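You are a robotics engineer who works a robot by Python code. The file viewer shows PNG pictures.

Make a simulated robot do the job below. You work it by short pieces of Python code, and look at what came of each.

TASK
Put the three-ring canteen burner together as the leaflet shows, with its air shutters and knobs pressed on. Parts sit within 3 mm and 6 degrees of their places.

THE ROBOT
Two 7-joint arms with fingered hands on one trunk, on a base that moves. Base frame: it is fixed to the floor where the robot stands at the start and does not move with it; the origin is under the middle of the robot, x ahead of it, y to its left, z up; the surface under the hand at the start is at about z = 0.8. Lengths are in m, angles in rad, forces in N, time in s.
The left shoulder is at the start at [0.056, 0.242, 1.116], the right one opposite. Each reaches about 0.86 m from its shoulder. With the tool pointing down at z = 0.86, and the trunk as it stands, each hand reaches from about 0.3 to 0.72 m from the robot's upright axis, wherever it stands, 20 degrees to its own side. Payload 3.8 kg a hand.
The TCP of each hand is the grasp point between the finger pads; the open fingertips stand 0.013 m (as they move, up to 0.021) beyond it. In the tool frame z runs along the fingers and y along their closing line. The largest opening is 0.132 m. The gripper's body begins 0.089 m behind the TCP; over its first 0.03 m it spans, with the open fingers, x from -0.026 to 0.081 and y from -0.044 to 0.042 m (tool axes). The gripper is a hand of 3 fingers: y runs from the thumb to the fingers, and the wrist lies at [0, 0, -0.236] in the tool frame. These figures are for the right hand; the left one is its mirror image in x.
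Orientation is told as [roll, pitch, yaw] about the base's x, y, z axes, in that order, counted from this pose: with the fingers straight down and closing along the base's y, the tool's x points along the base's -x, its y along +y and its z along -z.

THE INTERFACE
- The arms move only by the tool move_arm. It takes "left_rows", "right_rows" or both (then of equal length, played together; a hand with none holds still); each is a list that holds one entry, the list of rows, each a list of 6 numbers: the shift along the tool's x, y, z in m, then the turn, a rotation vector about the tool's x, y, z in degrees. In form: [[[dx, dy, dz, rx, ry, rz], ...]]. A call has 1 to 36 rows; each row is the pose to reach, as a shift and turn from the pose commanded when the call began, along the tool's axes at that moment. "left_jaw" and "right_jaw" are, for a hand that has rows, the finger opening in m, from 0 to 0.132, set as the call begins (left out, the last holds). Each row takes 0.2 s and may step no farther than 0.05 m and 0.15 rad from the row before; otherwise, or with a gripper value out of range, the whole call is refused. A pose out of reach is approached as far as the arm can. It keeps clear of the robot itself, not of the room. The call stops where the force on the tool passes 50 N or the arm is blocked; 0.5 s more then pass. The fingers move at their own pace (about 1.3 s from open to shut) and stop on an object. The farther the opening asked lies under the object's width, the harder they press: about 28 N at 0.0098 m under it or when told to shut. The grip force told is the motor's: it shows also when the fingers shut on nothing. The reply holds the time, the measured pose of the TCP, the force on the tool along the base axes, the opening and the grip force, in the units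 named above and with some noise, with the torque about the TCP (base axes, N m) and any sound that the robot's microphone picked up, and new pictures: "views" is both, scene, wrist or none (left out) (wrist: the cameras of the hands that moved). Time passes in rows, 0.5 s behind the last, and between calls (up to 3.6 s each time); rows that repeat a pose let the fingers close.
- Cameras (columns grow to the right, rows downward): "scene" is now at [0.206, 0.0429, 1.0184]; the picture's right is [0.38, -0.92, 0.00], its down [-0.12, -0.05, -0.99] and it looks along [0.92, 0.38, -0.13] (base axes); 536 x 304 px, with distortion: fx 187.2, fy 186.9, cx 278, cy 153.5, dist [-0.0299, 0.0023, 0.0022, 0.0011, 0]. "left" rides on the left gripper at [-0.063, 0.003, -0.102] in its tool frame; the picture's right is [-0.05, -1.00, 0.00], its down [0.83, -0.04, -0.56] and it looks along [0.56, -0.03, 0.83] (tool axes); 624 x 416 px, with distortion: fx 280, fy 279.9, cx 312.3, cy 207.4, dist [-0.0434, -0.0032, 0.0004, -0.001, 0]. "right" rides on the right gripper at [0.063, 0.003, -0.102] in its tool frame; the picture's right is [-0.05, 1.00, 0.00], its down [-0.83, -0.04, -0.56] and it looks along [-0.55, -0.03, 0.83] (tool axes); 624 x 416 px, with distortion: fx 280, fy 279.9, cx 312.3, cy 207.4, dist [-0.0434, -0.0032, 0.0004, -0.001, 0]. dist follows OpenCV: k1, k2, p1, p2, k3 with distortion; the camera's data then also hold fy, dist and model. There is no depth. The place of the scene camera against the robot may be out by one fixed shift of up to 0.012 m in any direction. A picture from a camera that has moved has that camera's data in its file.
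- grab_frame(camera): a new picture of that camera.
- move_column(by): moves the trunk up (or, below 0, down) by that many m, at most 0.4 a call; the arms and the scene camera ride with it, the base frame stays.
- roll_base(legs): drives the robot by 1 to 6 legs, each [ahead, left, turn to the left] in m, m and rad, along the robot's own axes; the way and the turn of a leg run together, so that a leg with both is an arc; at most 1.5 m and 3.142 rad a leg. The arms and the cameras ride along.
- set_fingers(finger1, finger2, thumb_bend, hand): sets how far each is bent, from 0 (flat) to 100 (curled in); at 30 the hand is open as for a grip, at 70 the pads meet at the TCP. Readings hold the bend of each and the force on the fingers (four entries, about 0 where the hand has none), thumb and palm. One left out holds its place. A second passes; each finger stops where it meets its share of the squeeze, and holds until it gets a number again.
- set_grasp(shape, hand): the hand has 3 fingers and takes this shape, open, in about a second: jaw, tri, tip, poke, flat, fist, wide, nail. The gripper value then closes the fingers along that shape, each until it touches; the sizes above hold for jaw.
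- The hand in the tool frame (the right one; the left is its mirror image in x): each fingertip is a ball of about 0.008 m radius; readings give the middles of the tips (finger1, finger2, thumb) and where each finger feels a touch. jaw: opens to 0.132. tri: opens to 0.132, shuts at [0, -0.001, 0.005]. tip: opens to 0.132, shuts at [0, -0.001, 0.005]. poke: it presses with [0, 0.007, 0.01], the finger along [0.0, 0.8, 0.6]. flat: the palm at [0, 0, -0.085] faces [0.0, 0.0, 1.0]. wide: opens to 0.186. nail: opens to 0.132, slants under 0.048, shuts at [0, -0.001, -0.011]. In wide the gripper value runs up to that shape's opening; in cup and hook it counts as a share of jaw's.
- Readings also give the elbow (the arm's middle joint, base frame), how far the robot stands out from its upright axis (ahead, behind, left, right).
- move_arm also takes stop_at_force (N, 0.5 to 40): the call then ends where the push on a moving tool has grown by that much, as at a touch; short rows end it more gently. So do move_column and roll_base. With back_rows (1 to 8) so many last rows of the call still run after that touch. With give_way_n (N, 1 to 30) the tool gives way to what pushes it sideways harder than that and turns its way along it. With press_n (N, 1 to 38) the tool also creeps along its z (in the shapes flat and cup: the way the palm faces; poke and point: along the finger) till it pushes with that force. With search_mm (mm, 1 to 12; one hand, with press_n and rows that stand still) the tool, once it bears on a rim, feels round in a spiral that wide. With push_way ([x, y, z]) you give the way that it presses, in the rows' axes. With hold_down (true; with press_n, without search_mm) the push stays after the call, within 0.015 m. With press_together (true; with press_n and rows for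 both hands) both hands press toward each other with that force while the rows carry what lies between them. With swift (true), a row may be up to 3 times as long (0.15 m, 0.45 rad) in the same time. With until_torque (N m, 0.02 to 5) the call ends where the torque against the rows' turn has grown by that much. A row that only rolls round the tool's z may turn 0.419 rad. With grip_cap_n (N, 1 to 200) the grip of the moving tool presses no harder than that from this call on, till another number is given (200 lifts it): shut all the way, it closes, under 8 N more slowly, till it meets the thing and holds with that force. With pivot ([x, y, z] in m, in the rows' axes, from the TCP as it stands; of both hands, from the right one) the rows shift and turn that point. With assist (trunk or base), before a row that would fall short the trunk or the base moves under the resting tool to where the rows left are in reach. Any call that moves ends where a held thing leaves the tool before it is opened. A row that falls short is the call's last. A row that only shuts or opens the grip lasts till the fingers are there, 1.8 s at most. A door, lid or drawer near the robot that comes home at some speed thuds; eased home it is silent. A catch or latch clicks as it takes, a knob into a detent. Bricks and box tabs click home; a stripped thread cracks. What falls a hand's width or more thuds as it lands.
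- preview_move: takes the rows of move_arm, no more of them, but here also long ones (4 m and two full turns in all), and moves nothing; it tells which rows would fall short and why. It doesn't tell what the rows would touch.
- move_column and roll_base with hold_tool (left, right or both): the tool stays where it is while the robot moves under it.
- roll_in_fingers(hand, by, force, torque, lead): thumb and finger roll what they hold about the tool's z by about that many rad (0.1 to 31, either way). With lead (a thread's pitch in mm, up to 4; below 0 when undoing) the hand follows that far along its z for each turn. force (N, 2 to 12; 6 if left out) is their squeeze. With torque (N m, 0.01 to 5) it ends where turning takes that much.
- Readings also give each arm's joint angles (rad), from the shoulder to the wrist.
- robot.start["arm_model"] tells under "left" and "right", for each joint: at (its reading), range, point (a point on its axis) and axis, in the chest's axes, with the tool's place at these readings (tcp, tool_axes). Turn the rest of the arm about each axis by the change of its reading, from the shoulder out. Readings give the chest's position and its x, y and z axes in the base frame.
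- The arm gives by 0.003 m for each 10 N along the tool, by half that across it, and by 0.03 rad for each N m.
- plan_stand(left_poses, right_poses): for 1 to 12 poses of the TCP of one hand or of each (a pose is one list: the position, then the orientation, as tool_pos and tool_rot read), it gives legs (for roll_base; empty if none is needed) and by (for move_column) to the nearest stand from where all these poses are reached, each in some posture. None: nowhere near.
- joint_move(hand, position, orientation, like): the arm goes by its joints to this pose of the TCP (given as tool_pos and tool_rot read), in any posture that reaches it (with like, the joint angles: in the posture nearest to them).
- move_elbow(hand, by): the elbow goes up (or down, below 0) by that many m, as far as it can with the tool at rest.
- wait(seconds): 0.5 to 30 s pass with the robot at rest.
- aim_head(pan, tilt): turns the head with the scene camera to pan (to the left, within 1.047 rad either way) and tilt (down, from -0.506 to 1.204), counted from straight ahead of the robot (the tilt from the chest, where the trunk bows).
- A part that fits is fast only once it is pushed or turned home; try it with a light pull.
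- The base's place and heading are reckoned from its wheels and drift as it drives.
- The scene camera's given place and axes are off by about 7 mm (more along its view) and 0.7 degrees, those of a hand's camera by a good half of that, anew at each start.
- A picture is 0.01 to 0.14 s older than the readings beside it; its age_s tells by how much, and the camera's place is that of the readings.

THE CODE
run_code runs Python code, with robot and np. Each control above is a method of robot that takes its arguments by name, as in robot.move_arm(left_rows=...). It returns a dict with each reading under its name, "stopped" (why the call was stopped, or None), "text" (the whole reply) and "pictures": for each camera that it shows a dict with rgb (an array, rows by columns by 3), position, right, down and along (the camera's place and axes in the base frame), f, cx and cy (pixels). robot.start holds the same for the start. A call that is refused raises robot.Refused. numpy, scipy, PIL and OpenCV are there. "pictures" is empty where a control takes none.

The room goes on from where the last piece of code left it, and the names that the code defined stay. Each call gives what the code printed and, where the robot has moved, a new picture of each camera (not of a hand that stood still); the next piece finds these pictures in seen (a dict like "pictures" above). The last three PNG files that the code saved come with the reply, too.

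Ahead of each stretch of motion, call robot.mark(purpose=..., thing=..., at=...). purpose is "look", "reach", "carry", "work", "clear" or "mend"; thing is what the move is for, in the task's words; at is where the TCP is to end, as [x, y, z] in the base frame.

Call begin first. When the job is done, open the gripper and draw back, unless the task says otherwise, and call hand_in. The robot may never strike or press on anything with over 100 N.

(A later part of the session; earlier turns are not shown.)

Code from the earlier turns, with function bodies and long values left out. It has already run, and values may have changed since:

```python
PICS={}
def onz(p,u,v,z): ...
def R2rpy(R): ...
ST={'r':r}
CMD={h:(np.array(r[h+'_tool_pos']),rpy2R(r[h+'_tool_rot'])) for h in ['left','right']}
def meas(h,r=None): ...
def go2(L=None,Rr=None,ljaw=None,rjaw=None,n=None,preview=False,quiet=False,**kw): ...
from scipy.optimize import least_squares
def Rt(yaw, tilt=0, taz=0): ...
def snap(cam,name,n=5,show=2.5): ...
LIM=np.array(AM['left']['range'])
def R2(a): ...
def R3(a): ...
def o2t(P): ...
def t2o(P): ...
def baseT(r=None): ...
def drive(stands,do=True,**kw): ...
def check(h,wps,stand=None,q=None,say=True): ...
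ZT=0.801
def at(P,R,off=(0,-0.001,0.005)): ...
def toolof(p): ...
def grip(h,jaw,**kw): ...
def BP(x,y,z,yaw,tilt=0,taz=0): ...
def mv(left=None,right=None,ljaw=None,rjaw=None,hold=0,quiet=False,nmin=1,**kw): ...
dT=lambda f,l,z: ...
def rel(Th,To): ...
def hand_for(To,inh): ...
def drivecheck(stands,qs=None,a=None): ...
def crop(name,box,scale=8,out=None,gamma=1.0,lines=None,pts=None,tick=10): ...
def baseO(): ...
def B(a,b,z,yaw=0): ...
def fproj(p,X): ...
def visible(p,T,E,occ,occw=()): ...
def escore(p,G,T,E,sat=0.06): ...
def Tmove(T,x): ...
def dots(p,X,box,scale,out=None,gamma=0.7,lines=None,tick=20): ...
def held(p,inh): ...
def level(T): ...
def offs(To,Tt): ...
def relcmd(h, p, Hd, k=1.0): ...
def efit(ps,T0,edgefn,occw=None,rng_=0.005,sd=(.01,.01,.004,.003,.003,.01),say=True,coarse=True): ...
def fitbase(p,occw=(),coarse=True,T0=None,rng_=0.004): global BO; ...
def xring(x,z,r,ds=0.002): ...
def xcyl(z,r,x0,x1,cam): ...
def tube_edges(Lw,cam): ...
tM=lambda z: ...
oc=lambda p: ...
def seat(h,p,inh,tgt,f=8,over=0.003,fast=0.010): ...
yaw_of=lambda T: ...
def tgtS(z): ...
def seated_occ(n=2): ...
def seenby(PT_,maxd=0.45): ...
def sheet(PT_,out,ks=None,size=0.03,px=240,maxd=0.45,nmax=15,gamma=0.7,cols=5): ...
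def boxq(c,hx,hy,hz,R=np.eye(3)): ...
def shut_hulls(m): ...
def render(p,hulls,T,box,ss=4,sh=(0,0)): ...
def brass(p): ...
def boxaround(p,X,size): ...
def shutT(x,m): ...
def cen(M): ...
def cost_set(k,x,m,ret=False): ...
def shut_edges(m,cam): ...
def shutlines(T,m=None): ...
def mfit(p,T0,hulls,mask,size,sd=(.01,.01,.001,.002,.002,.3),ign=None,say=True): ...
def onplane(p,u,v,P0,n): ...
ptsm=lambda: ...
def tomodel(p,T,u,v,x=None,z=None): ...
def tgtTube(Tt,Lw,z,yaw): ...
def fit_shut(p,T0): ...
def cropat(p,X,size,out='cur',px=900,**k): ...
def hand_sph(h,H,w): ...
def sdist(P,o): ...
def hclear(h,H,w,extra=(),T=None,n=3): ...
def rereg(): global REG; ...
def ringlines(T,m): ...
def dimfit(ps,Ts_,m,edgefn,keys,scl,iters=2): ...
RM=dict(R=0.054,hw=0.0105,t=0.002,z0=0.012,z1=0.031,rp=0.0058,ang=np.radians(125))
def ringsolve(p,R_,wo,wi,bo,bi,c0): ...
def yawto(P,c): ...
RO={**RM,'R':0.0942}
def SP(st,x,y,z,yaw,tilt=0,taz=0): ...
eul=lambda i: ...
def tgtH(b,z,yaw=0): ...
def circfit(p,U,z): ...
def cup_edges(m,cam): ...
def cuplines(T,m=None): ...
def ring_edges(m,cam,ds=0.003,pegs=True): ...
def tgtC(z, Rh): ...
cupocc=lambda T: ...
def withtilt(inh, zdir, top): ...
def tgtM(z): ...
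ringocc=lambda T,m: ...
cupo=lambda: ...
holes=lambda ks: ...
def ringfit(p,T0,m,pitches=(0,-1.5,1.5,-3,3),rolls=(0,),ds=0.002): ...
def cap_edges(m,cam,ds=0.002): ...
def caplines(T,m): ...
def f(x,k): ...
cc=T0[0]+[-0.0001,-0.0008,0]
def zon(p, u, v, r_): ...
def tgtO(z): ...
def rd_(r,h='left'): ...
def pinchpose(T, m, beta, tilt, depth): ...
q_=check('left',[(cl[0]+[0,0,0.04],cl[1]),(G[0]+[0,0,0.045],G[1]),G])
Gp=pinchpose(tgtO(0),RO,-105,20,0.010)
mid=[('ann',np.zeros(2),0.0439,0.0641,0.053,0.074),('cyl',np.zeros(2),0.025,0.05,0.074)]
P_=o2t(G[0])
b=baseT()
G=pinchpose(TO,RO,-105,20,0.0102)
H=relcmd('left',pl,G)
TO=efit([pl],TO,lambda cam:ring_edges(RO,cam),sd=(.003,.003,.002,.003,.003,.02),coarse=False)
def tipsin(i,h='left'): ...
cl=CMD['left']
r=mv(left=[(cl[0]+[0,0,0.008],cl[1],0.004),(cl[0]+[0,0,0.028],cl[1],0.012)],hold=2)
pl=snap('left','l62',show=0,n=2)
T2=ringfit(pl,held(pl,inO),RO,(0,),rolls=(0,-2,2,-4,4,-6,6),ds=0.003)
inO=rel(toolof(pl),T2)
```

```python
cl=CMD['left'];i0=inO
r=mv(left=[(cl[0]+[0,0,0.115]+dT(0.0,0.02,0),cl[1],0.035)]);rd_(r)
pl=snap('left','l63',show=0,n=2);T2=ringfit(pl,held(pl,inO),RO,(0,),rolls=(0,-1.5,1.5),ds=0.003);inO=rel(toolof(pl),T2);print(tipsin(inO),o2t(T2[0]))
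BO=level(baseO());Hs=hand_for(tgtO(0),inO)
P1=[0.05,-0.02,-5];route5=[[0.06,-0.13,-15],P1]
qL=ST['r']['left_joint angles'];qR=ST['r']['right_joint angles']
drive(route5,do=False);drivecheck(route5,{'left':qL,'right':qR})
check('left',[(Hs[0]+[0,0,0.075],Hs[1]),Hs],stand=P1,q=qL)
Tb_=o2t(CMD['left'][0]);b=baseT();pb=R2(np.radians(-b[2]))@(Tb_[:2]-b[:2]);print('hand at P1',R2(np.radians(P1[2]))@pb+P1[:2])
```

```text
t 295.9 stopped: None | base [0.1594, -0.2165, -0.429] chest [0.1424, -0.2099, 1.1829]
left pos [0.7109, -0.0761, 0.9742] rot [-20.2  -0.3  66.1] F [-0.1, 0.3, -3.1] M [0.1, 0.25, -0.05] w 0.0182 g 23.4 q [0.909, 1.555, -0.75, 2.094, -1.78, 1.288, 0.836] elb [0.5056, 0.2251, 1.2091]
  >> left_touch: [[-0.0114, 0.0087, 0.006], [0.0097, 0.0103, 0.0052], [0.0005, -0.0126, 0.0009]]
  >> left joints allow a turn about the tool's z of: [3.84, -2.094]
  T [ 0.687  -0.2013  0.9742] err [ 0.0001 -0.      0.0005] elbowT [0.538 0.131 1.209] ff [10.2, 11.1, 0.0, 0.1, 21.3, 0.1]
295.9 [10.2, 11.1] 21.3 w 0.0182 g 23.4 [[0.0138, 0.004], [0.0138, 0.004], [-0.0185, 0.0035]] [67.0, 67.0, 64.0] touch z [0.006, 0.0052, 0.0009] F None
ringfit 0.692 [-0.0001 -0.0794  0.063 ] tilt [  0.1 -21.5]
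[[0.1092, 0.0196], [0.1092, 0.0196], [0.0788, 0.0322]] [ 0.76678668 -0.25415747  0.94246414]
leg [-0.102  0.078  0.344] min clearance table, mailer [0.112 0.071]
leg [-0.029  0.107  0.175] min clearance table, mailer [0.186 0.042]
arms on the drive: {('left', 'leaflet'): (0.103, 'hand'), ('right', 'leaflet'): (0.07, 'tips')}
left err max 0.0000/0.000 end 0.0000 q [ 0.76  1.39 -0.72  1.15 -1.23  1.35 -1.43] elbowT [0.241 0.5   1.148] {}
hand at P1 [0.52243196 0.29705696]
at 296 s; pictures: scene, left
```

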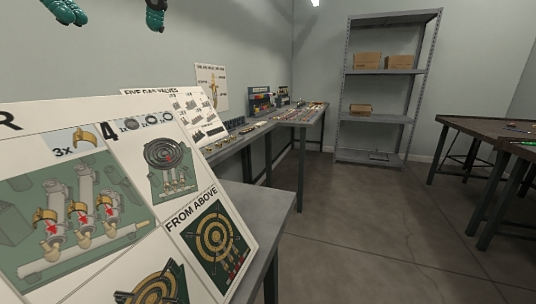

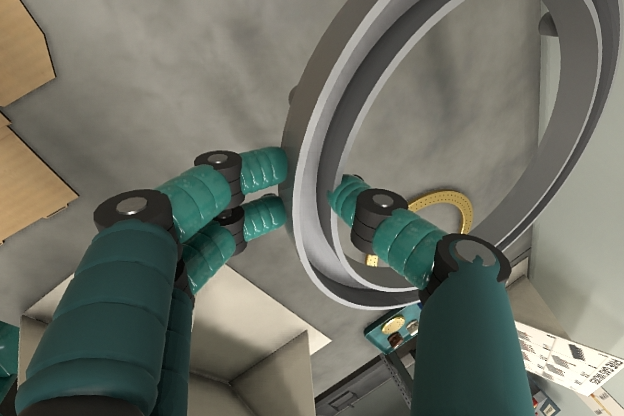

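```python
r=mv(left=[CMD['left']],grip_cap_n=26,quiet=True)
r=drive(route5);rd_(r)
pl=snap('left','l64',show=0,n=2);T2=ringfit(pl,held(pl,inO),RO,(0,),rolls=(0,-1.5,1.5),ds=0.003);inO=rel(toolof(pl),T2);print(tipsin(inO),o2t(T2[0]))
BO=level(baseO())
def built(): return seated_occ(3)+cupo()+ringocc(B(0,0,0.0385),RM)
def ringocc3(T,m,n=36):
    P_=[T[0]+T[1]@[m['R']*np.cos(a),m['R']*np.sin(a),0.025] for a in np.linspace(0,2*np.pi,n+1)];return [('cap',a,b,0.016) for a,b in zip(P_[:-1],P_[1:])]
fitbase(pl,built()+ringocc3(T2,RO),rng_=0.012)
im=dots(pl,efit.items[0][1],(0,0,624,416),2,'cur',lines=ringlines(T2,RO)+[(l,(255,128,0)) for l in ringlines(B(0,0,0.0385),RM)[:2]],tick=50)
```

```text
leg [-0.102  0.078  0.344] min clearance table, mailer [0.112 0.071]
leg [-0.029  0.107  0.175] min clearance table, mailer [0.186 0.042]
t 299.1 stopped: None | base [0.0471, -0.0123, 0.101] chest [0.0335, -0.0117, 1.1836]
left pos [0.4567, 0.3899, 0.9746] rot [-20.1  -0.3  96.6] F [0.0, -0.8, -3.5] M [-0.03, 0.29, -0.01] w 0.0185 g 26.4 q [0.909, 1.555, -0.75, 2.093, -1.78, 1.288, 0.836] elb [0.1262, 0.543, 1.2063]
right pos [0.5558, -0.0383, 1.1503] rot [  3.4  -9.6 -14.5] F [-0.7, 1.0, 0.5] M [0.01, 0.01, 0.01] w 0.0614 g 0.0 q [1.859, 0.789, -1.122, 1.497, 1.667, -1.763, -0.094] elb [0.4007, -0.3058, 1.2969]
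  >> left_touch: [[-0.0111, 0.009, 0.0063], [0.0101, 0.0097, 0.0061], [-0.0002, -0.0124, 0.0011]]
stand (table coords) [ 0.045 -0.022 -4.318]
299.1 [11.3, 11.9] 23.3 w 0.0185 g 26.4 [[0.0134, 0.0046], [0.0138, 0.004], [-0.0185, 0.0035]] [67.0, 67.0, 64.0] touch z [0.0063, 0.0061, 0.0011] F None
ringfit 0.721 [-0.0004 -0.0794  0.0628] tilt [  0.4 -21.5]
[[0.1085, 0.019], [0.1091, 0.0195], [0.0787, 0.0321]] [0.61444676 0.29809062 0.94265423]
efit n 536 score 0.623 shift mm [-4.3  6.8 -0.1] rot deg [-0.18  0.    0.18]
at 299 s; pictures: scene, right, left, cur.png
```

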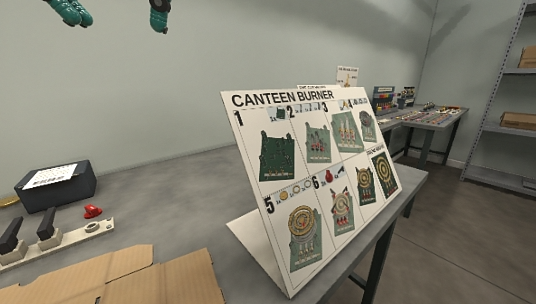

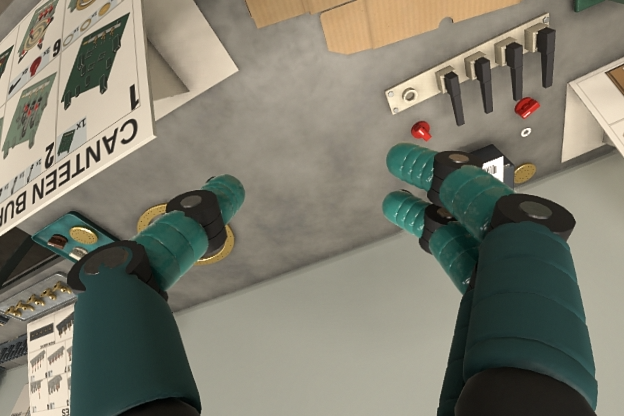

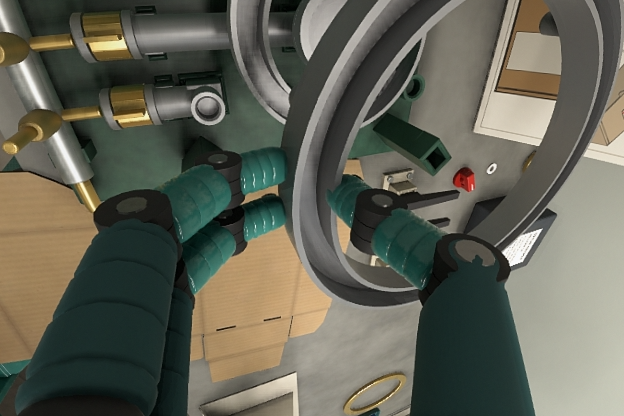

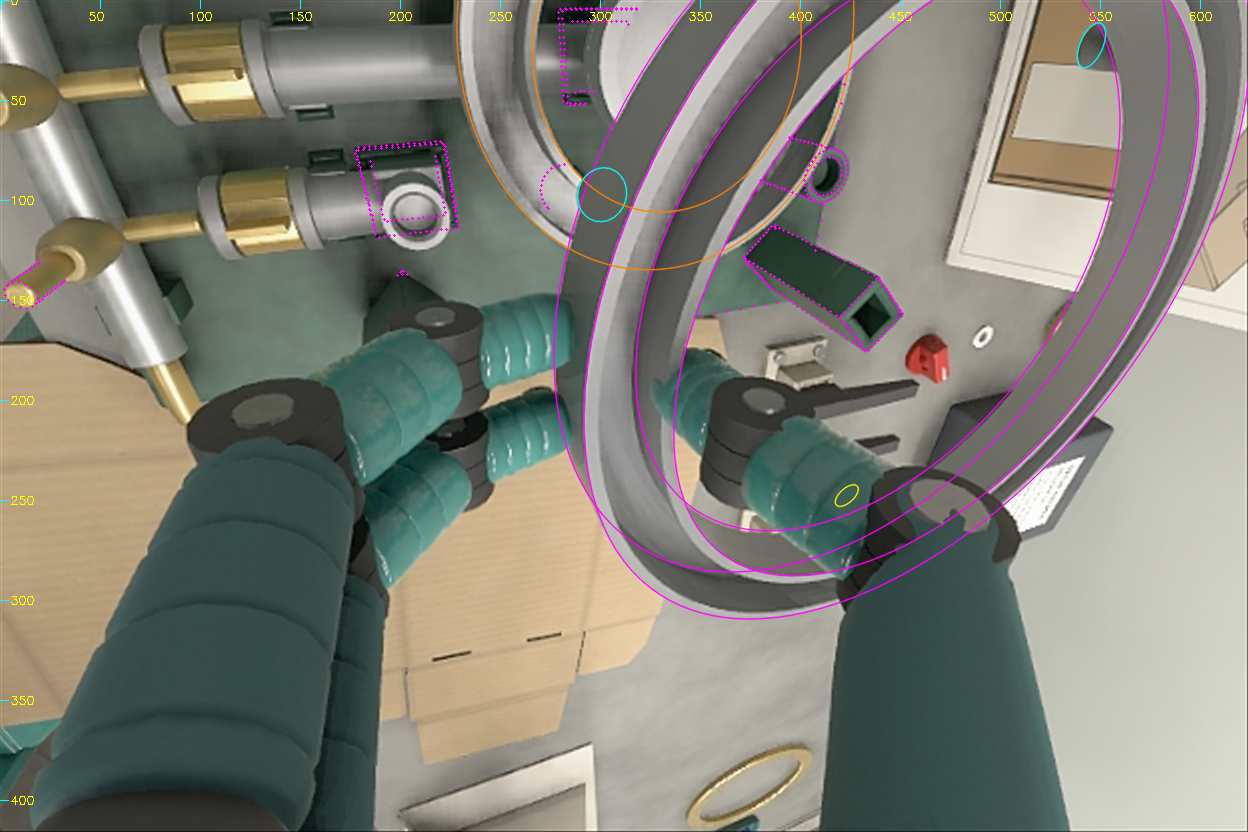

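```python
rereg();BO=level(BO)
Hh=hand_for(tgtO(0.0095+0.015),inO);Hup=hand_for(tgtO(0.068),inO)
wps=[Hup,(Hh[0]+[0,0,0.012],Hh[1],0.015),(*Hh,0.005)]
check('left',[w[:2] for w in wps]);x_=go2(L=[w[:2] for w in wps],preview=True);assert 'every row is in reach' in x_['text']
r=mv(left=wps);rd_(r)
pl=snap('left','l65',show=0,n=3);T2=ringfit(pl,held(pl,inO),RO,(0,),rolls=(0,-1.5,1.5),ds=0.003);inO=rel(toolof(pl),T2);print(tipsin(inO))
fitbase(pl,built()+ringocc3(T2,RO),rng_=0.004);bi=efit.items[0][1];print(offs(T2,tgtO(0)))
T3_=efit([pl],B(0,0,0.0385,125.3),lambda cam:ring_edges(RM,cam,0.002,False),[ringocc3(T2,RO)],sd=(.002,.002,.002,.005,.005,.001),coarse=False)
print('vs middle ring',((T2[0]-T3_[0])@BO[1]*1000).round(1))
im=dots(pl,bi,(0,0,624,416),2,'cur',lines=ringlines(T2,RO)+holes(['F3','P1','P3'])+[(l,(255,128,0)) for l in ringlines(T3_,RM)[:2]],tick=50)
```

```text
REG [ 0.0046 -0.0059 -0.0108] stand [ 0.048 -0.027 -4.502]
left err max 0.0000/0.000 end 0.0000 q [ 0.8   1.41 -0.72  1.15 -1.22  1.4  -1.42] elbowT [0.241 0.498 1.159] {}
11 rows: every row is in reach
left fingertips at the last pose, as now bent (base frame): [[0.467, 0.559, 0.898], [0.444, 0.551, 0.898], [0.467, 0.528, 0.911]]
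t 303.2 stopped: None | base [0.0469, -0.0119, 0.101] chest [0.0325, -0.0107, 1.184]
left pos [0.4593, 0.5438, 0.9075] rot [-21.8   0.4  23.1] F [0.4, 0.1, -3.3] M [0.28, 0.1, -0.02] w 0.0184 g 26.3 q [0.792, 1.403, -0.703, 1.155, -1.232, 1.407, -1.407] elb [0.1411, 0.538, 1.1607]
  >> left_touch: [[-0.0113, 0.0092, 0.0061], [0.0097, 0.0099, 0.0063], [0.0006, -0.0125, 0.0008]]
  >> left joints allow a turn about the tool's z of: [1.571, -4.538]
  T [0.5526 0.4465 0.9075] err [-0.0013  0.0004  0.0001] elbowT [0.238 0.498 1.161] ff [11.9, 11.8, 0.0, 0.0, 23.5, 0.1]
303.2 [11.9, 11.8] 23.5 w 0.0184 g 26.3 [[0.0134, 0.0046], [0.0135, 0.0054], [-0.0185, 0.0035]] [67.0, 67.0, 64.0] touch z [0.0061, 0.0063, 0.0008] F None
ringfit 0.776 [-0.0003 -0.0799  0.0621] tilt [  0.5 -20.9]
[[0.1085, 0.0193], [0.1083, 0.0188], [0.0785, 0.0321]]
efit n 605 score 0.531 shift mm [-0.   0.4  1.6] rot deg [ 0.05 -0.15 -0.19]
(array([-0.8, -0.6, 24.4]), array([ 0.4, -0.1,  0.2]))
efit n 540 score 0.791 shift mm [-1.3  0.6 -0.4] rot deg [ 0.05  0.2  -0.  ]
vs middle ring [ 0.4  2.4 24.8]
at 303 s; pictures: scene, left, cur.png
```

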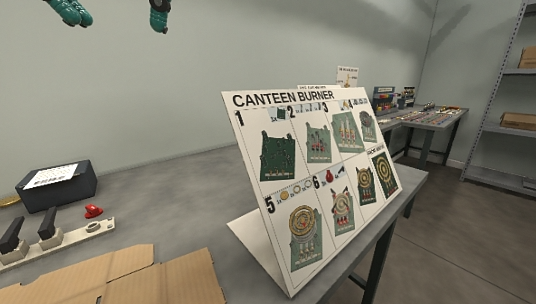

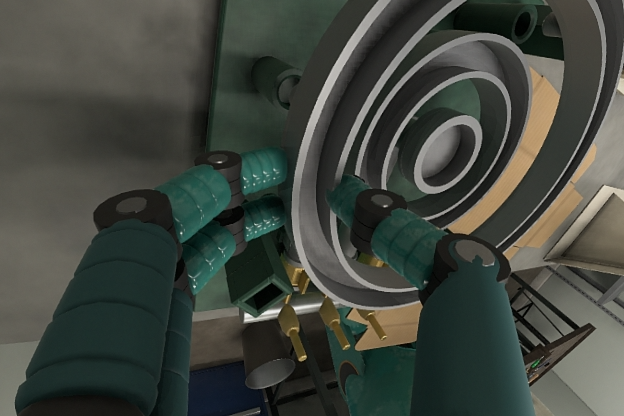

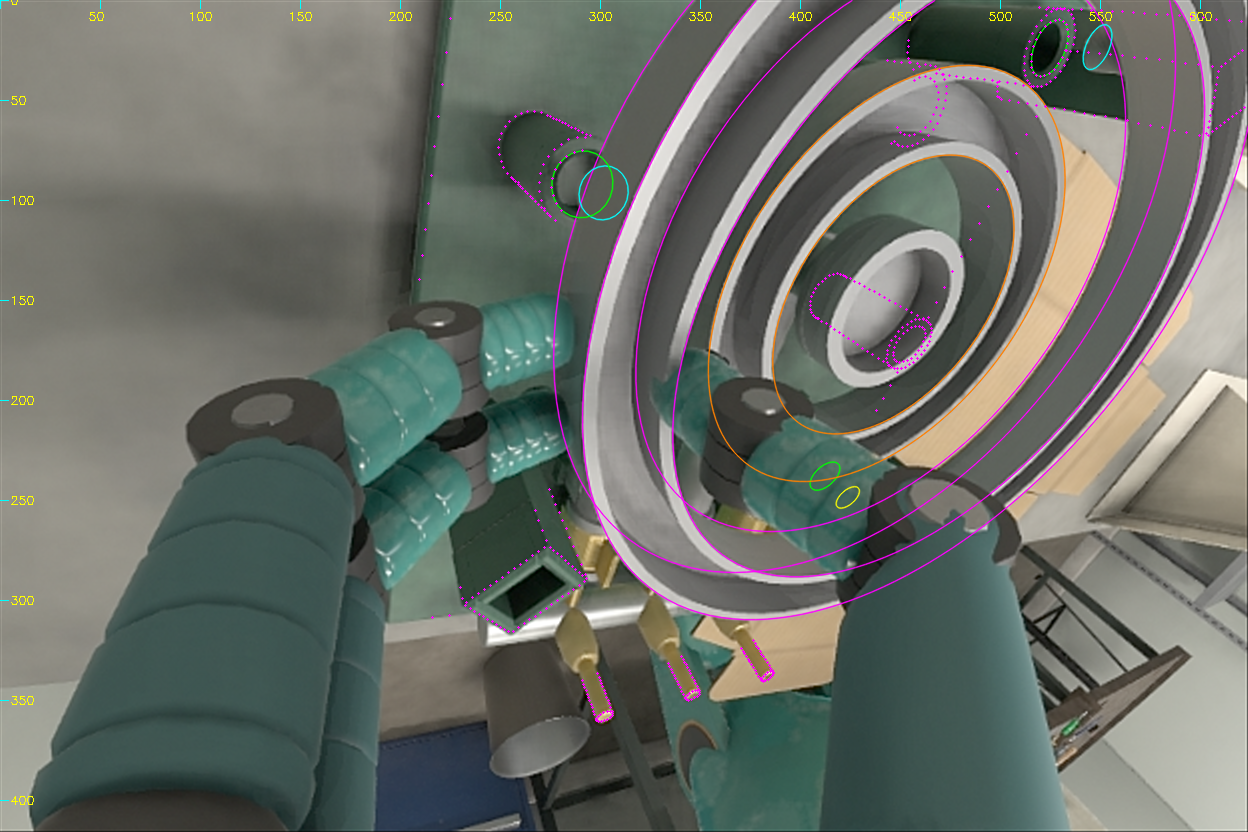

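```python
BO=level(BO)
H1=relcmd('left',pl,hand_for(tgtO(0.0095+0.004),inO))
r=mv(left=[(*H1,0.005)],quiet=True,stop_at_force=5);print(r['stopped'])
pl=snap('left','l66',show=0,n=3);T2=ringfit(pl,held(pl,inO),RO,(0,),ds=0.003);inO=rel(toolof(pl),T2)
fitbase(pl,built()+ringocc3(T2,RO),rng_=0.002);bi=efit.items[0][1];o_=offs(T2,tgtO(0));print(o_)
T3_=efit([pl],B(0.0008,-0.0006,0.0385,125.3),lambda cam:ring_edges(RM,cam,0.002,False),[ringocc3(T2,RO)],sd=(.002,.002,.002,.005,.005,.001),coarse=False)
print('vs middle ring',((T2[0]-T3_[0])@BO[1]*1000).round(1))
im=crop(pl,(470,0,600,70),8,'cur2',gamma=0.6,lines=ringlines(T2,RO)[4:]+holes(['P3']),tick=10)
if np.hypot(*o_[0][:2])<2 and not r['stopped']:
    BO=level(BO);H1=relcmd('left',pl,hand_for(tgtO(0.0095+0.001),inO));z0=meas('left')[0][2]
    r=mv(left=[(*H1,0.003),(H1[0]-[0,0,0.0135],H1[1],0.003)],stop_at_force=6,hold=1);print('went',z0-meas('left')[0][2]);rd_(r)
    pl=snap('left','l67',show=0,n=3);T2=ringfit(pl,held(pl,inO),RO,(0,),rolls=(0,-1.5,1.5,-3,3),ds=0.003)
    fitbase(pl,built()+ringocc3(T2,RO),rng_=0.002);bi=efit.items[0][1];print(offs(T2,tgtO(0)))
    T3_=efit([pl],B(0.0008,-0.0006,0.0385,125.3),lambda cam:ring_edges(RM,cam,0.002,False),[ringocc3(T2,RO)],sd=(.002,.002,.002,.005,.005,.001),coarse=False)
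    print('vs middle ring',((T2[0]-T3_[0])@BO[1]*1000).round(1))
im=dots(pl,bi,(0,0,624,416),2,'cur',lines=ringlines(T2,RO)+holes(['F3','P1','P3'])+[(l,(255,128,0)) for l in ringlines(T3_,RM)[:2]],tick=50)
```

```text
None
ringfit 0.786 [-0.0004 -0.0798  0.0621] tilt [  0.5 -21.1]
efit n 487 score 0.572 shift mm [-0.8 -0.8 -0.1] rot deg [ 0.16 -0.06 -0.2 ]
(array([ 0.5, -1.2, 13.1]), array([ 0.1, -0.3, -0.4]))
efit n 550 score 0.781 shift mm [-0.3  0.3 -0.1] rot deg [-0.13  0.3   0.01]
vs middle ring [-1.5  1.8 13.2]
!! resync left short of the last row by [-0.0014  0.0008  0.0028]
t 306.3 stopped: stopped in row 8 (left hand): the force on the tool changed by as much as was asked; the commanded pose now lies on the row's line, as far along as the tool got | base [0.047, -0.0119, 0.101] chest [0.0323, -0.0109, 1.184]
left pos [0.46, 0.5424, 0.884] rot [-21.6   0.2  23.1] F [-0.9, 0.2, -1.6] M [0.24, 0.08, -0.03] w 0.0184 g 25.8 q [0.766, 1.377, -0.714, 1.147, -1.25, 1.365, -1.421] elb [0.1416, 0.5374, 1.1479]
  >> left_touch: [[-0.0107, 0.0095, 0.006], [0.0097, 0.0104, 0.0055], [0.0007, -0.012, 0.0007]]
  >> left joints allow a turn about the tool's z of: [1.571, -4.538]
  >> stopped in row 8 (left hand): the force on the tool changed by as much as was asked; the commanded pose now lies on the row's line, as far along as the tool got
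  T [0.5531 0.445  0.884 ] err [0. 0. 0.] elbowT [0.239 0.497 1.148] ff [12.9, 12.0, 0.0, 0.1, 25.0, 0.0]
went 0.0121
306.3 [12.9, 12.0] 25.0 w 0.0184 g 25.8 [[0.0144, 0.0036], [0.0148, 0.0046], [-0.0168, 0.0031]] [67.0, 66.0, 64.0] touch z [0.006, 0.0055, 0.0007] F None
ringfit 0.784 [-0.0006 -0.0809  0.0598] tilt [  1.2 -19.7]
efit n 456 score 0.565 shift mm [-0.1 -0.4 -0.9] rot deg [ 0.24 -0.07  0.01]
(array([-0.5, -0.2,  2.9]), array([ 1.8,  0.5, -0.7]))
efit n 577 score 0.823 shift mm [-0.8  0.8  0.1] rot deg [ 0.23  0.47 -0.  ]
vs middle ring [-0.1  2.1  2.8]
at 306 s; pictures: scene, left, cur2.png, cur.png
```

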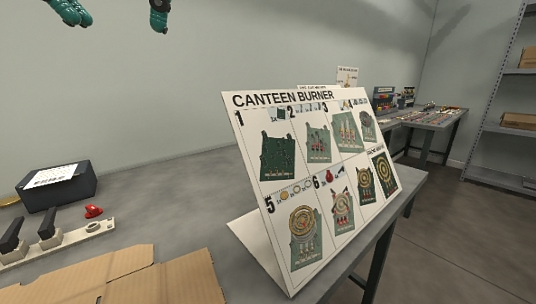

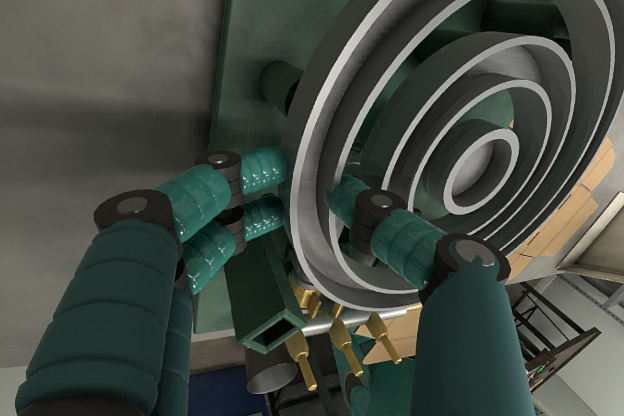

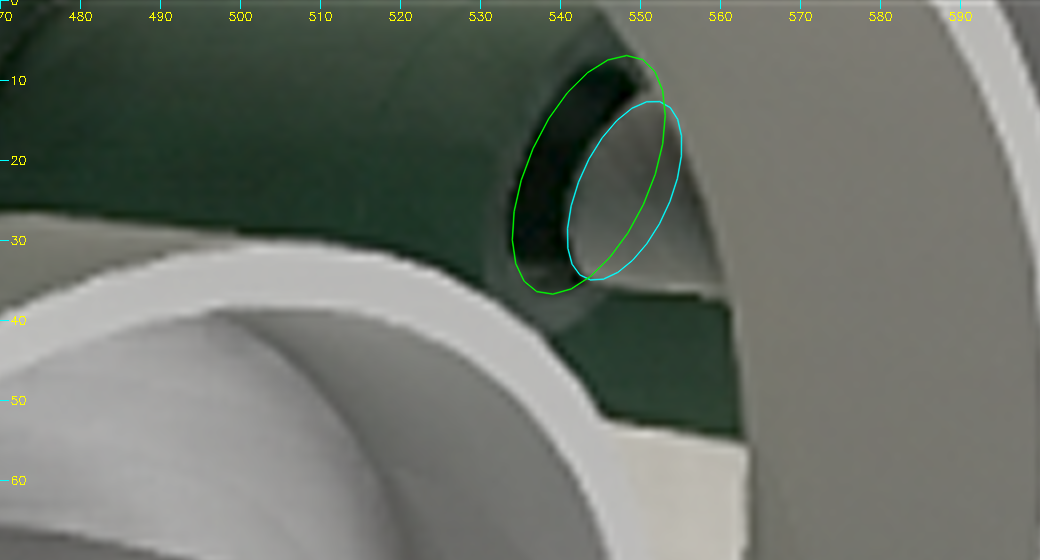

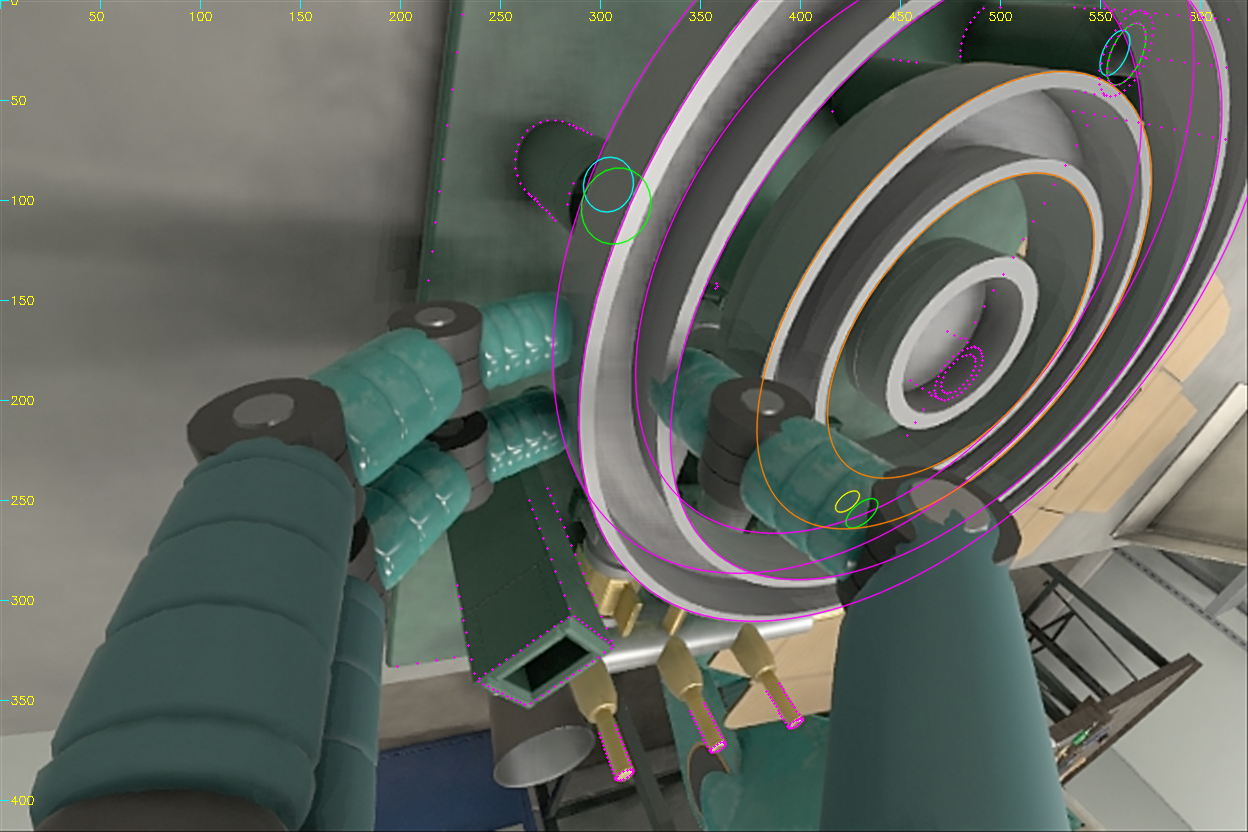

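```python
cl=CMD['left']
robot.mark(purpose='clear',thing='outer ring body',at=list(map(float,cl[0]+[0,0,0.06])))
r=mv(left=[(cl[0]+cl[1]@[0,0.0007,0],cl[1])],ljaw=0.027,hold=3);rd_(r)
pl=snap('left','l68',show=0,n=3);T2=ringfit(pl,tgtO(0),RO,(0,),rolls=(0,-1.5,1.5),ds=0.003)
fitbase(pl,built()+ringocc3(T2,RO),rng_=0.002);bi=efit.items[0][1];print(offs(T2,tgtO(0)),tipsin(rel(toolof(pl),T2)))
T3_=efit([pl],B(0.0008,-0.0006,0.0385,125.3),lambda cam:ring_edges(RM,cam,0.002,False),[ringocc3(T2,RO)],sd=(.002,.002,.002,.005,.005,.001),coarse=False)
print('vs middle ring',((T2[0]-T3_[0])@BO[1]*1000).round(1),np.degrees(T3_[1].T@T2[1][:,2]).round(1)[:2])
im=dots(pl,bi,(0,0,624,416),2,'cur',lines=ringlines(T2,RO)+holes(['F3','P1','P3'])+[(l,(255,128,0)) for l in ringlines(T3_,RM)[:2]],tick=50)
```

```text
t 308.7 stopped: None | base [0.0469, -0.0119, 0.101] chest [0.0323, -0.011, 1.184]
left pos [0.4589, 0.5449, 0.8834] rot [-21.6   0.2  23.1] F [0.6, -0.7, -0.7] M [0.02, 0.01, -0.02] w 0.0271 g 0.2 q [0.768, 1.372, -0.716, 1.134, -1.25, 1.368, -1.429] elb [0.1403, 0.5394, 1.1453]
  >> left_mean force: [0.34, -0.24, -0.06]
  >> left_touch: [-, -, [-0.0009, -0.0148, -0.0005]]
  >> right_mean force: [-0.12, 0.08, 0.02]
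  >> left joints allow a turn about the tool's z of: [1.571, -4.538]
  T [0.5524 0.4476 0.8834] err [-0.0008  0.0019 -0.0003] elbowT [0.238 0.499 1.145] ff [0.0, 0.1, 0.0, 0.0, 0.8, 0.0]
308.7 [0.0, 0.1] 0.8 w 0.0271 g 0.2 [[0.0183, 0.0042], [0.0189, 0.0049], [-0.0234, 0.0024]] [64.0, 64.0, 60.0] touch z [None, None, -0.0005] F [0.34, -0.24, -0.06]
ringfit 0.755 [ 0.001  -0.0817  0.0614] tilt [  0.4 -21.2]
efit n 489 score 0.564 shift mm [ 1.1 -0.2  0.3] rot deg [ 0.2  -0.09 -0.  ]
(array([ 0.2, -0.5,  0.4]), array([ 0. ,  0. , -0.5])) [[0.1149, 0.016], [0.1149, 0.0153], [0.076, 0.0332]]
efit n 555 score 0.824 shift mm [-1.4  1.1 -0.5] rot deg [0.34 0.5  0.  ]
vs middle ring [-0.9  2.7  0.9] [-0.5  0.4]
at 309 s; pictures: scene, left, cur.png
```

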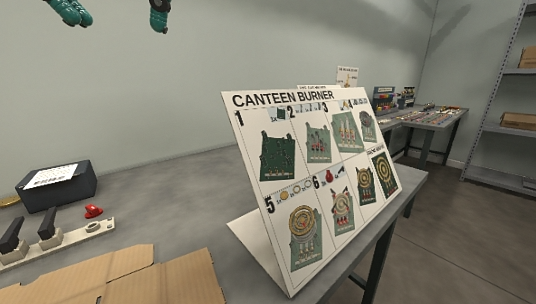

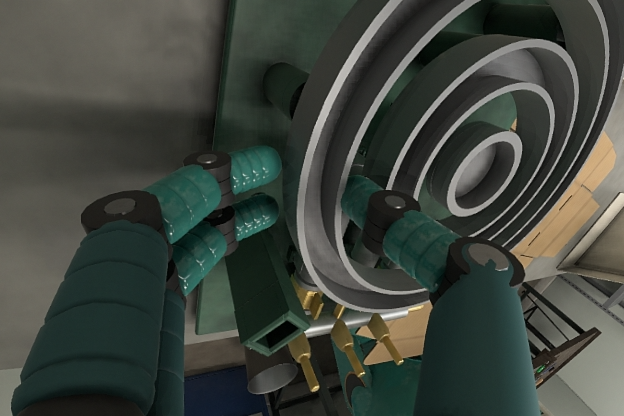

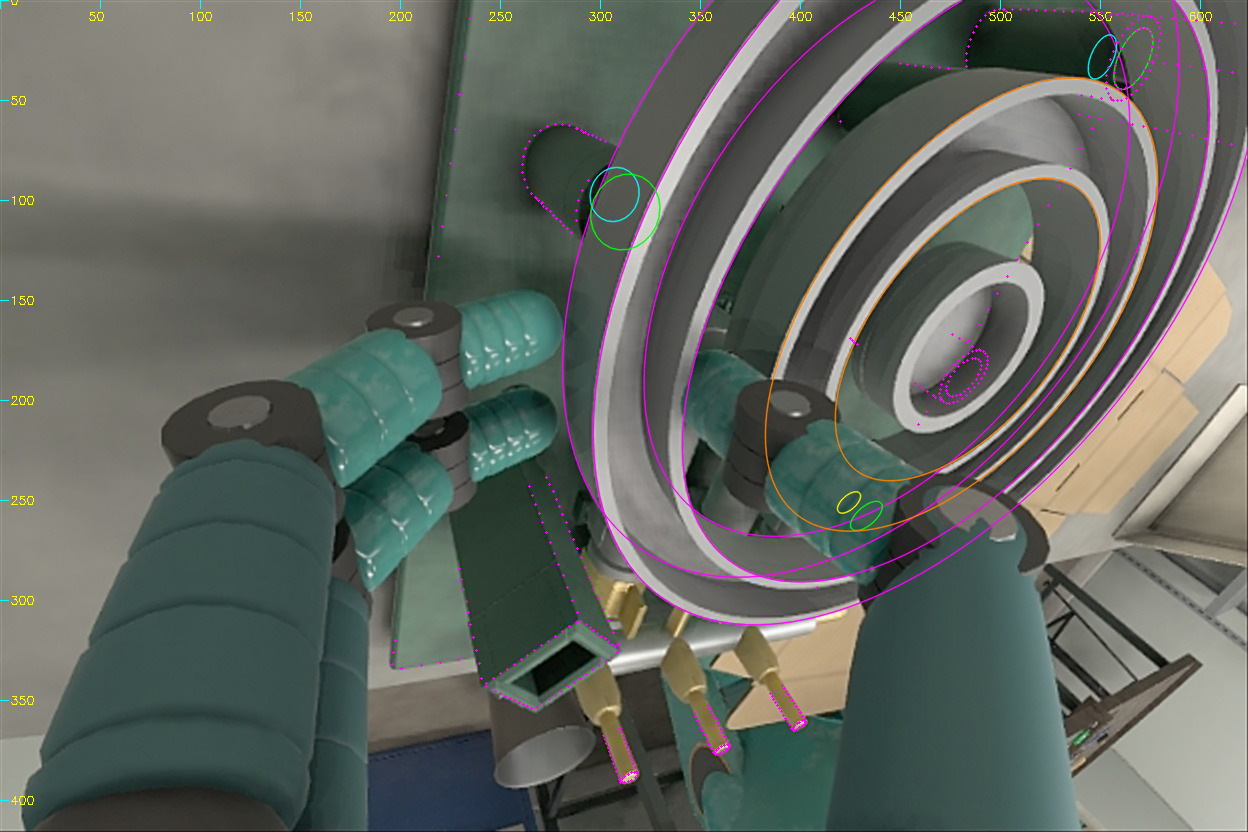

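```python
im=crop('l58',(285,325,445,416),8,'cur',gamma=0.55,tick=10)
im=crop('l53',(365,195,475,320),9,'cur2',gamma=0.6,tick=10)
```

```text
at 309 s; pictures: cur.png, cur2.png
```

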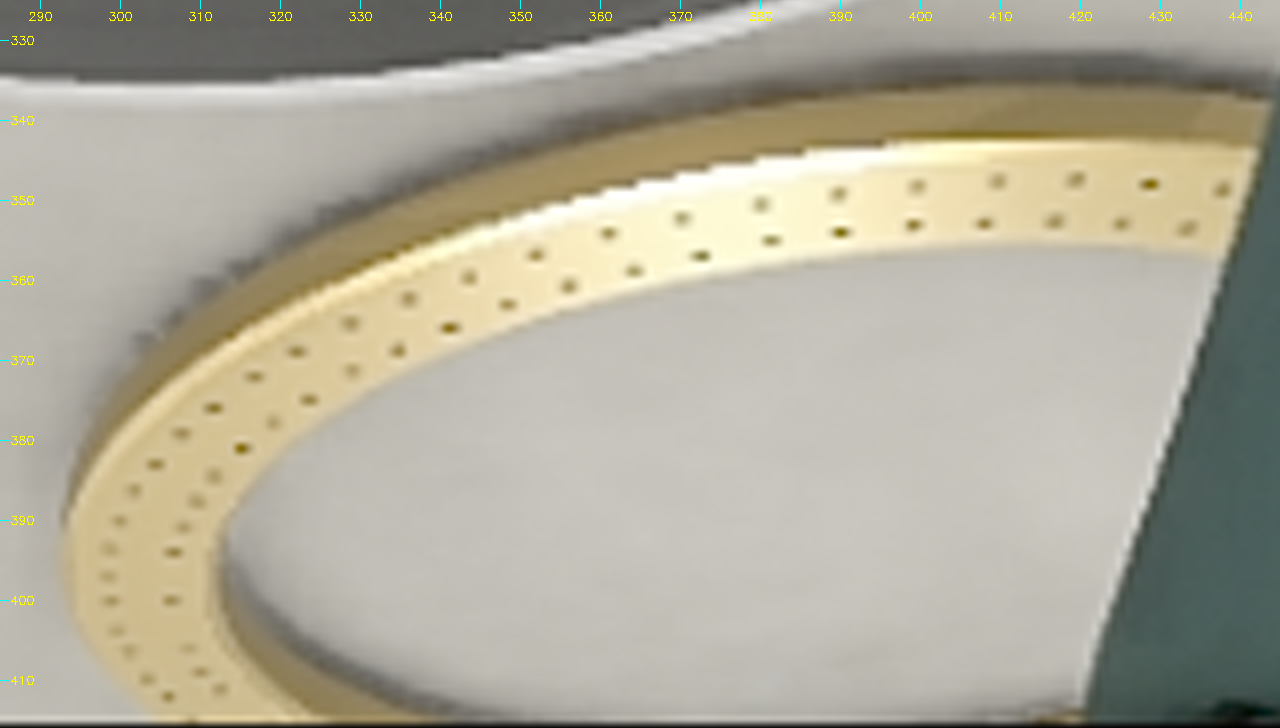

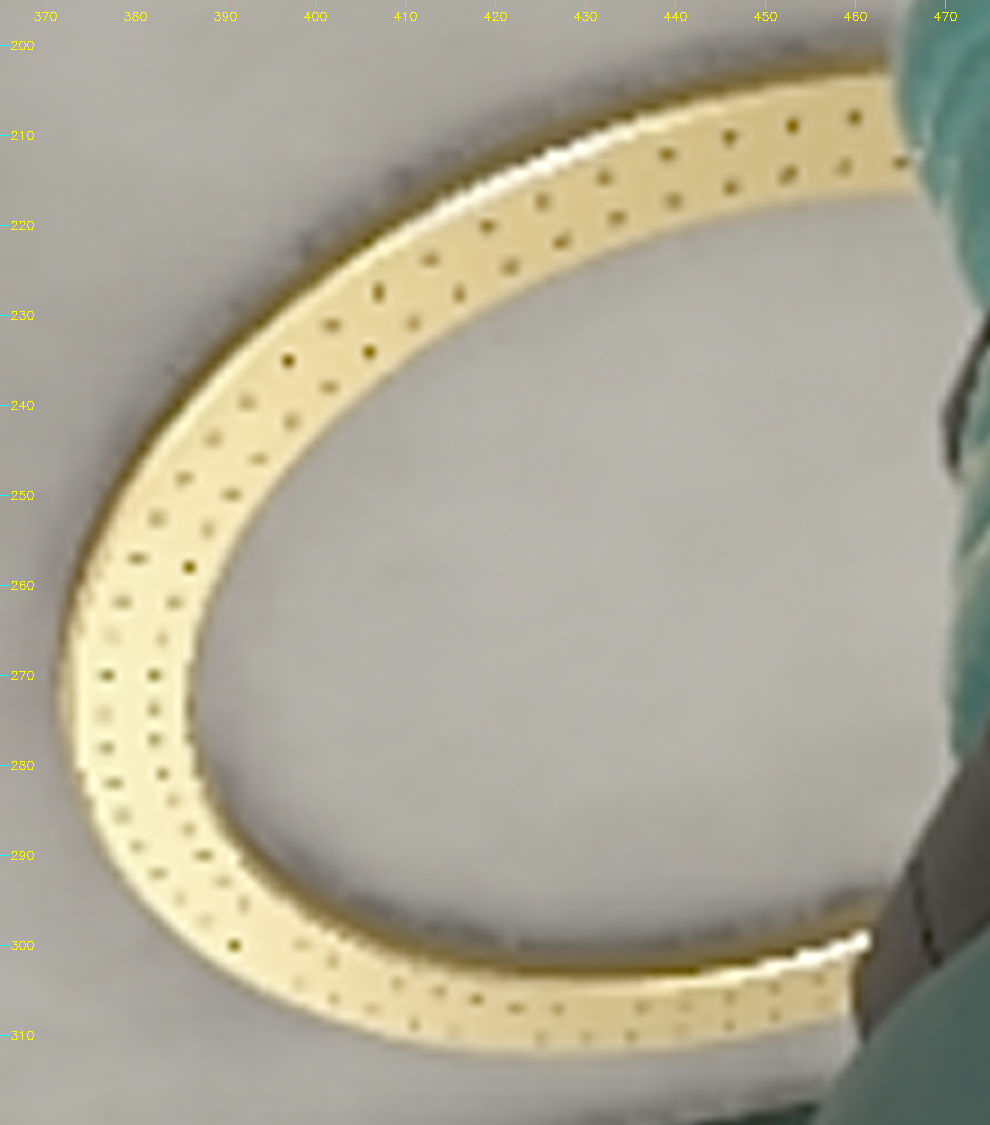

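```python
A_pts={'l58':dict(ot=[(410,342),(380,344.6),(350,351),(320,363.7),(300,380.5),(438,343)],ob=[(410,335.3),(380,338),(350,344.3),(320,357.5),(438,336.5)],isil=[(410,355.6),(380,357.8),(350,364.4),(325,376.7)],ib=[(330,412.5),(320,406)]),
 'l53':dict(ot=[(460,203.2),(430,209.5),(400,226.5),(380,247.5)],ob=[(460,200.5),(430,206.6),(400,223.7)],isil=[(460,216.8),(430,223.5),(400,243.5)],it=[(430,303.8),(450,301.3),(410,301.7)],osil=[(430,312),(400,307),(455,309),(383,294)])}
B_pts={'r15':dict(it=[(6.5,170),(10,195),(21,218),(39,243),(58,264)],ib=[(15.5,168),(19,190),(30,214),(47,240),(68,262.5)],osil=[(10,231),(30,254),(50,274)],ot=[(50,87),(110,95.5),(170,131.5),(264.5,270)],isil=[(60,123.5),(110,133),(160,162),(236.5,280)]),
 'r7':dict(it=[(23.3,100),(39,160),(100,217.5)],ib=[(31,100),(47,160),(108,214)],isil=[(100,33),(170,56),(235.5,160)],osil=[(25,178),(75,223),(15,30)],ot=[(200,39),(245,100)])}
def capres(x,groups):
    zt,hw_,Ro,Ri,ch=x[:5];o=[]
    for g,pts_ in enumerate(groups):
        for j,(k,d) in enumerate(pts_.items()):
            c=x[5+2*g:7+2*g];dz=x[5+2*len(groups)+2*g+j]
            for nm,U in d.items():
                r_,z={'ot':(Ro,zt),'ob':(Ro,zt-hw_),'it':(Ri,zt),'ib':(Ri,zt-hw_),'isil':(Ri+ch*0.7,zt+ch*0.7),'osil':(Ro-ch*0.9,zt+ch*0.9)}[nm]
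                o+=[(np.linalg.norm(onz(PICS[k],u,v,ZT+z+dz)[:2]-c)-r_)/0.0006 for u,v in U]
            o.append(dz/0.0008)
    return np.r_[o,(ch-0.0015)/0.0003,(Ro+Ri-2*0.0942)/0.0006]
x0=np.r_[0.007,0.006,0.1043,0.0841,0.0015,t2o([0.775,-0.56,0])[:2],cc[:2],0,0,0,0]
s=least_squares(capres,x0,args=([A_pts,B_pts],),x_scale=0.001,loss='soft_l1');print(s.x.round(4),np.sqrt(np.diag(np.linalg.inv(s.jac.T@s.jac))).round(4),np.sqrt((s.fun**2).mean()))
```

```text
[ 7.900e-03  6.000e-03  1.044e-01  8.380e-02  1.600e-03  8.649e-01
 -4.059e-01  8.622e-01 -4.203e-01  4.000e-04 -4.000e-04 -9.000e-04
  8.000e-04] [0.0009 0.0002 0.0003 0.0003 0.0003 0.0005 0.0012 0.0006 0.0005 0.0006
 0.0007 0.0007 0.0008] 1.9762581059467996
at 309 s; pictures: none, as the robot has not moved
```

```python
print('start chest',robot.start['chest position'],robot.start['chest axes'],robot.start['trunk travel left (down, up)'],robot.start['stands out'])
print('now',ST['r']['chest position'],ST['r']['robot x, y, heading'],ST['r']['chest axes']);print(LIM.round(2).tolist())
sheet([0.99,0.158,0.805],'o3',ks=['l39','r38','r30','l49','l64','r34','l43','r29','s11','s8'],size=0.13,px=400,cols=3,nmax=9)
print(seenby([0.99,0.158,0.808],0.7))
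```

```text
start chest [0.0244, 0.0, 1.1243] [[0.9355, 0.0, -0.3532], [0.0, 1.0, 0.0], [0.3532, 0.0, 0.9355]] [-0.421, 0.06] [0.452, 0.28, 0.615, 0.317]
now [0.0323, -0.011, 1.184] [0.0469, -0.0119, 0.101] [[0.9873, 0.0998, -0.1236], [-0.1005, 0.9949, 0.0001], [0.123, 0.0123, 0.9923]]
[[-1.15, 2.97], [-0.4, 2.57], [-2.57, 2.57], [0.03, 2.51], [-2.86, 2.86], [-2.01, 2.01], [-3.0, 3.0]]
[(0.209, 'l36', array([568., 367.])), (0.232, 'l35', array([547., 333.])), (0.244, 'l37', array([540., 322.])), (0.357, 'r26', array([547., 264.])), (0.385, 'l45', array([552., 400.])), (0.395, 'l48', array([548., 388.])), (0.397, 'l47', array([546., 386.])), (0.399, 'r17', array([493., 253.])), (0.409, 'r18', array([505., 263.])), (0.409, 'r19', array([505., 263.])), (0.434, 'r39', array([354., 410.])), (0.44, 'l51', array([324., 405.])), (0.442, 'l52', array([325., 404.])), (0.453, 'l50', array([323., 396.])), (0.454, 'l49', array([322., 396.])), (0.456, 'l64', array([536., 163.])), (0.457, 'r38', array([351., 391.])), (0.468, 'r20', array([203., 399.])), (0.496, 'r22', array([450., 306.])), (0.498, 'l1', array([568., 265.])), (0.506, 'l39', array([306., 366.])), (0.511, 'l2', array([ 95., 276.])), (0.538, 'r34', array([352., 395.])), (0.548, 'r5', array([193., 141.])), (0.549, 'r29', array([433., 382.])), (0.557, 'r30', array([262., 390.])), (0.581, 'r2', array([513., 187.])), (0.615, 'r3', array([502., 172.])), (0.629, 's11', array([159., 170.])), (0.629, 's12', array([159., 170.])), (0.63, 's10', array([159., 171.])), (0.647, 's1', array([136., 188.])), (0.66, 'l42', array([374., 396.])), (0.662, 'l43', array([355., 397.])), (0.677, 'start_right', array([452., 325.])), (0.678, 'r0', array([451., 323.])), (0.685, 's2', array([367., 140.])), (0.685, 's3', array([367., 140.])), (0.685,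 's4', array([367., 140.])), (0.685, 's5', array([367., 140.])), (0.685, 's6', array([367., 140.]))]
at 309 s; pictures: o3.png
```

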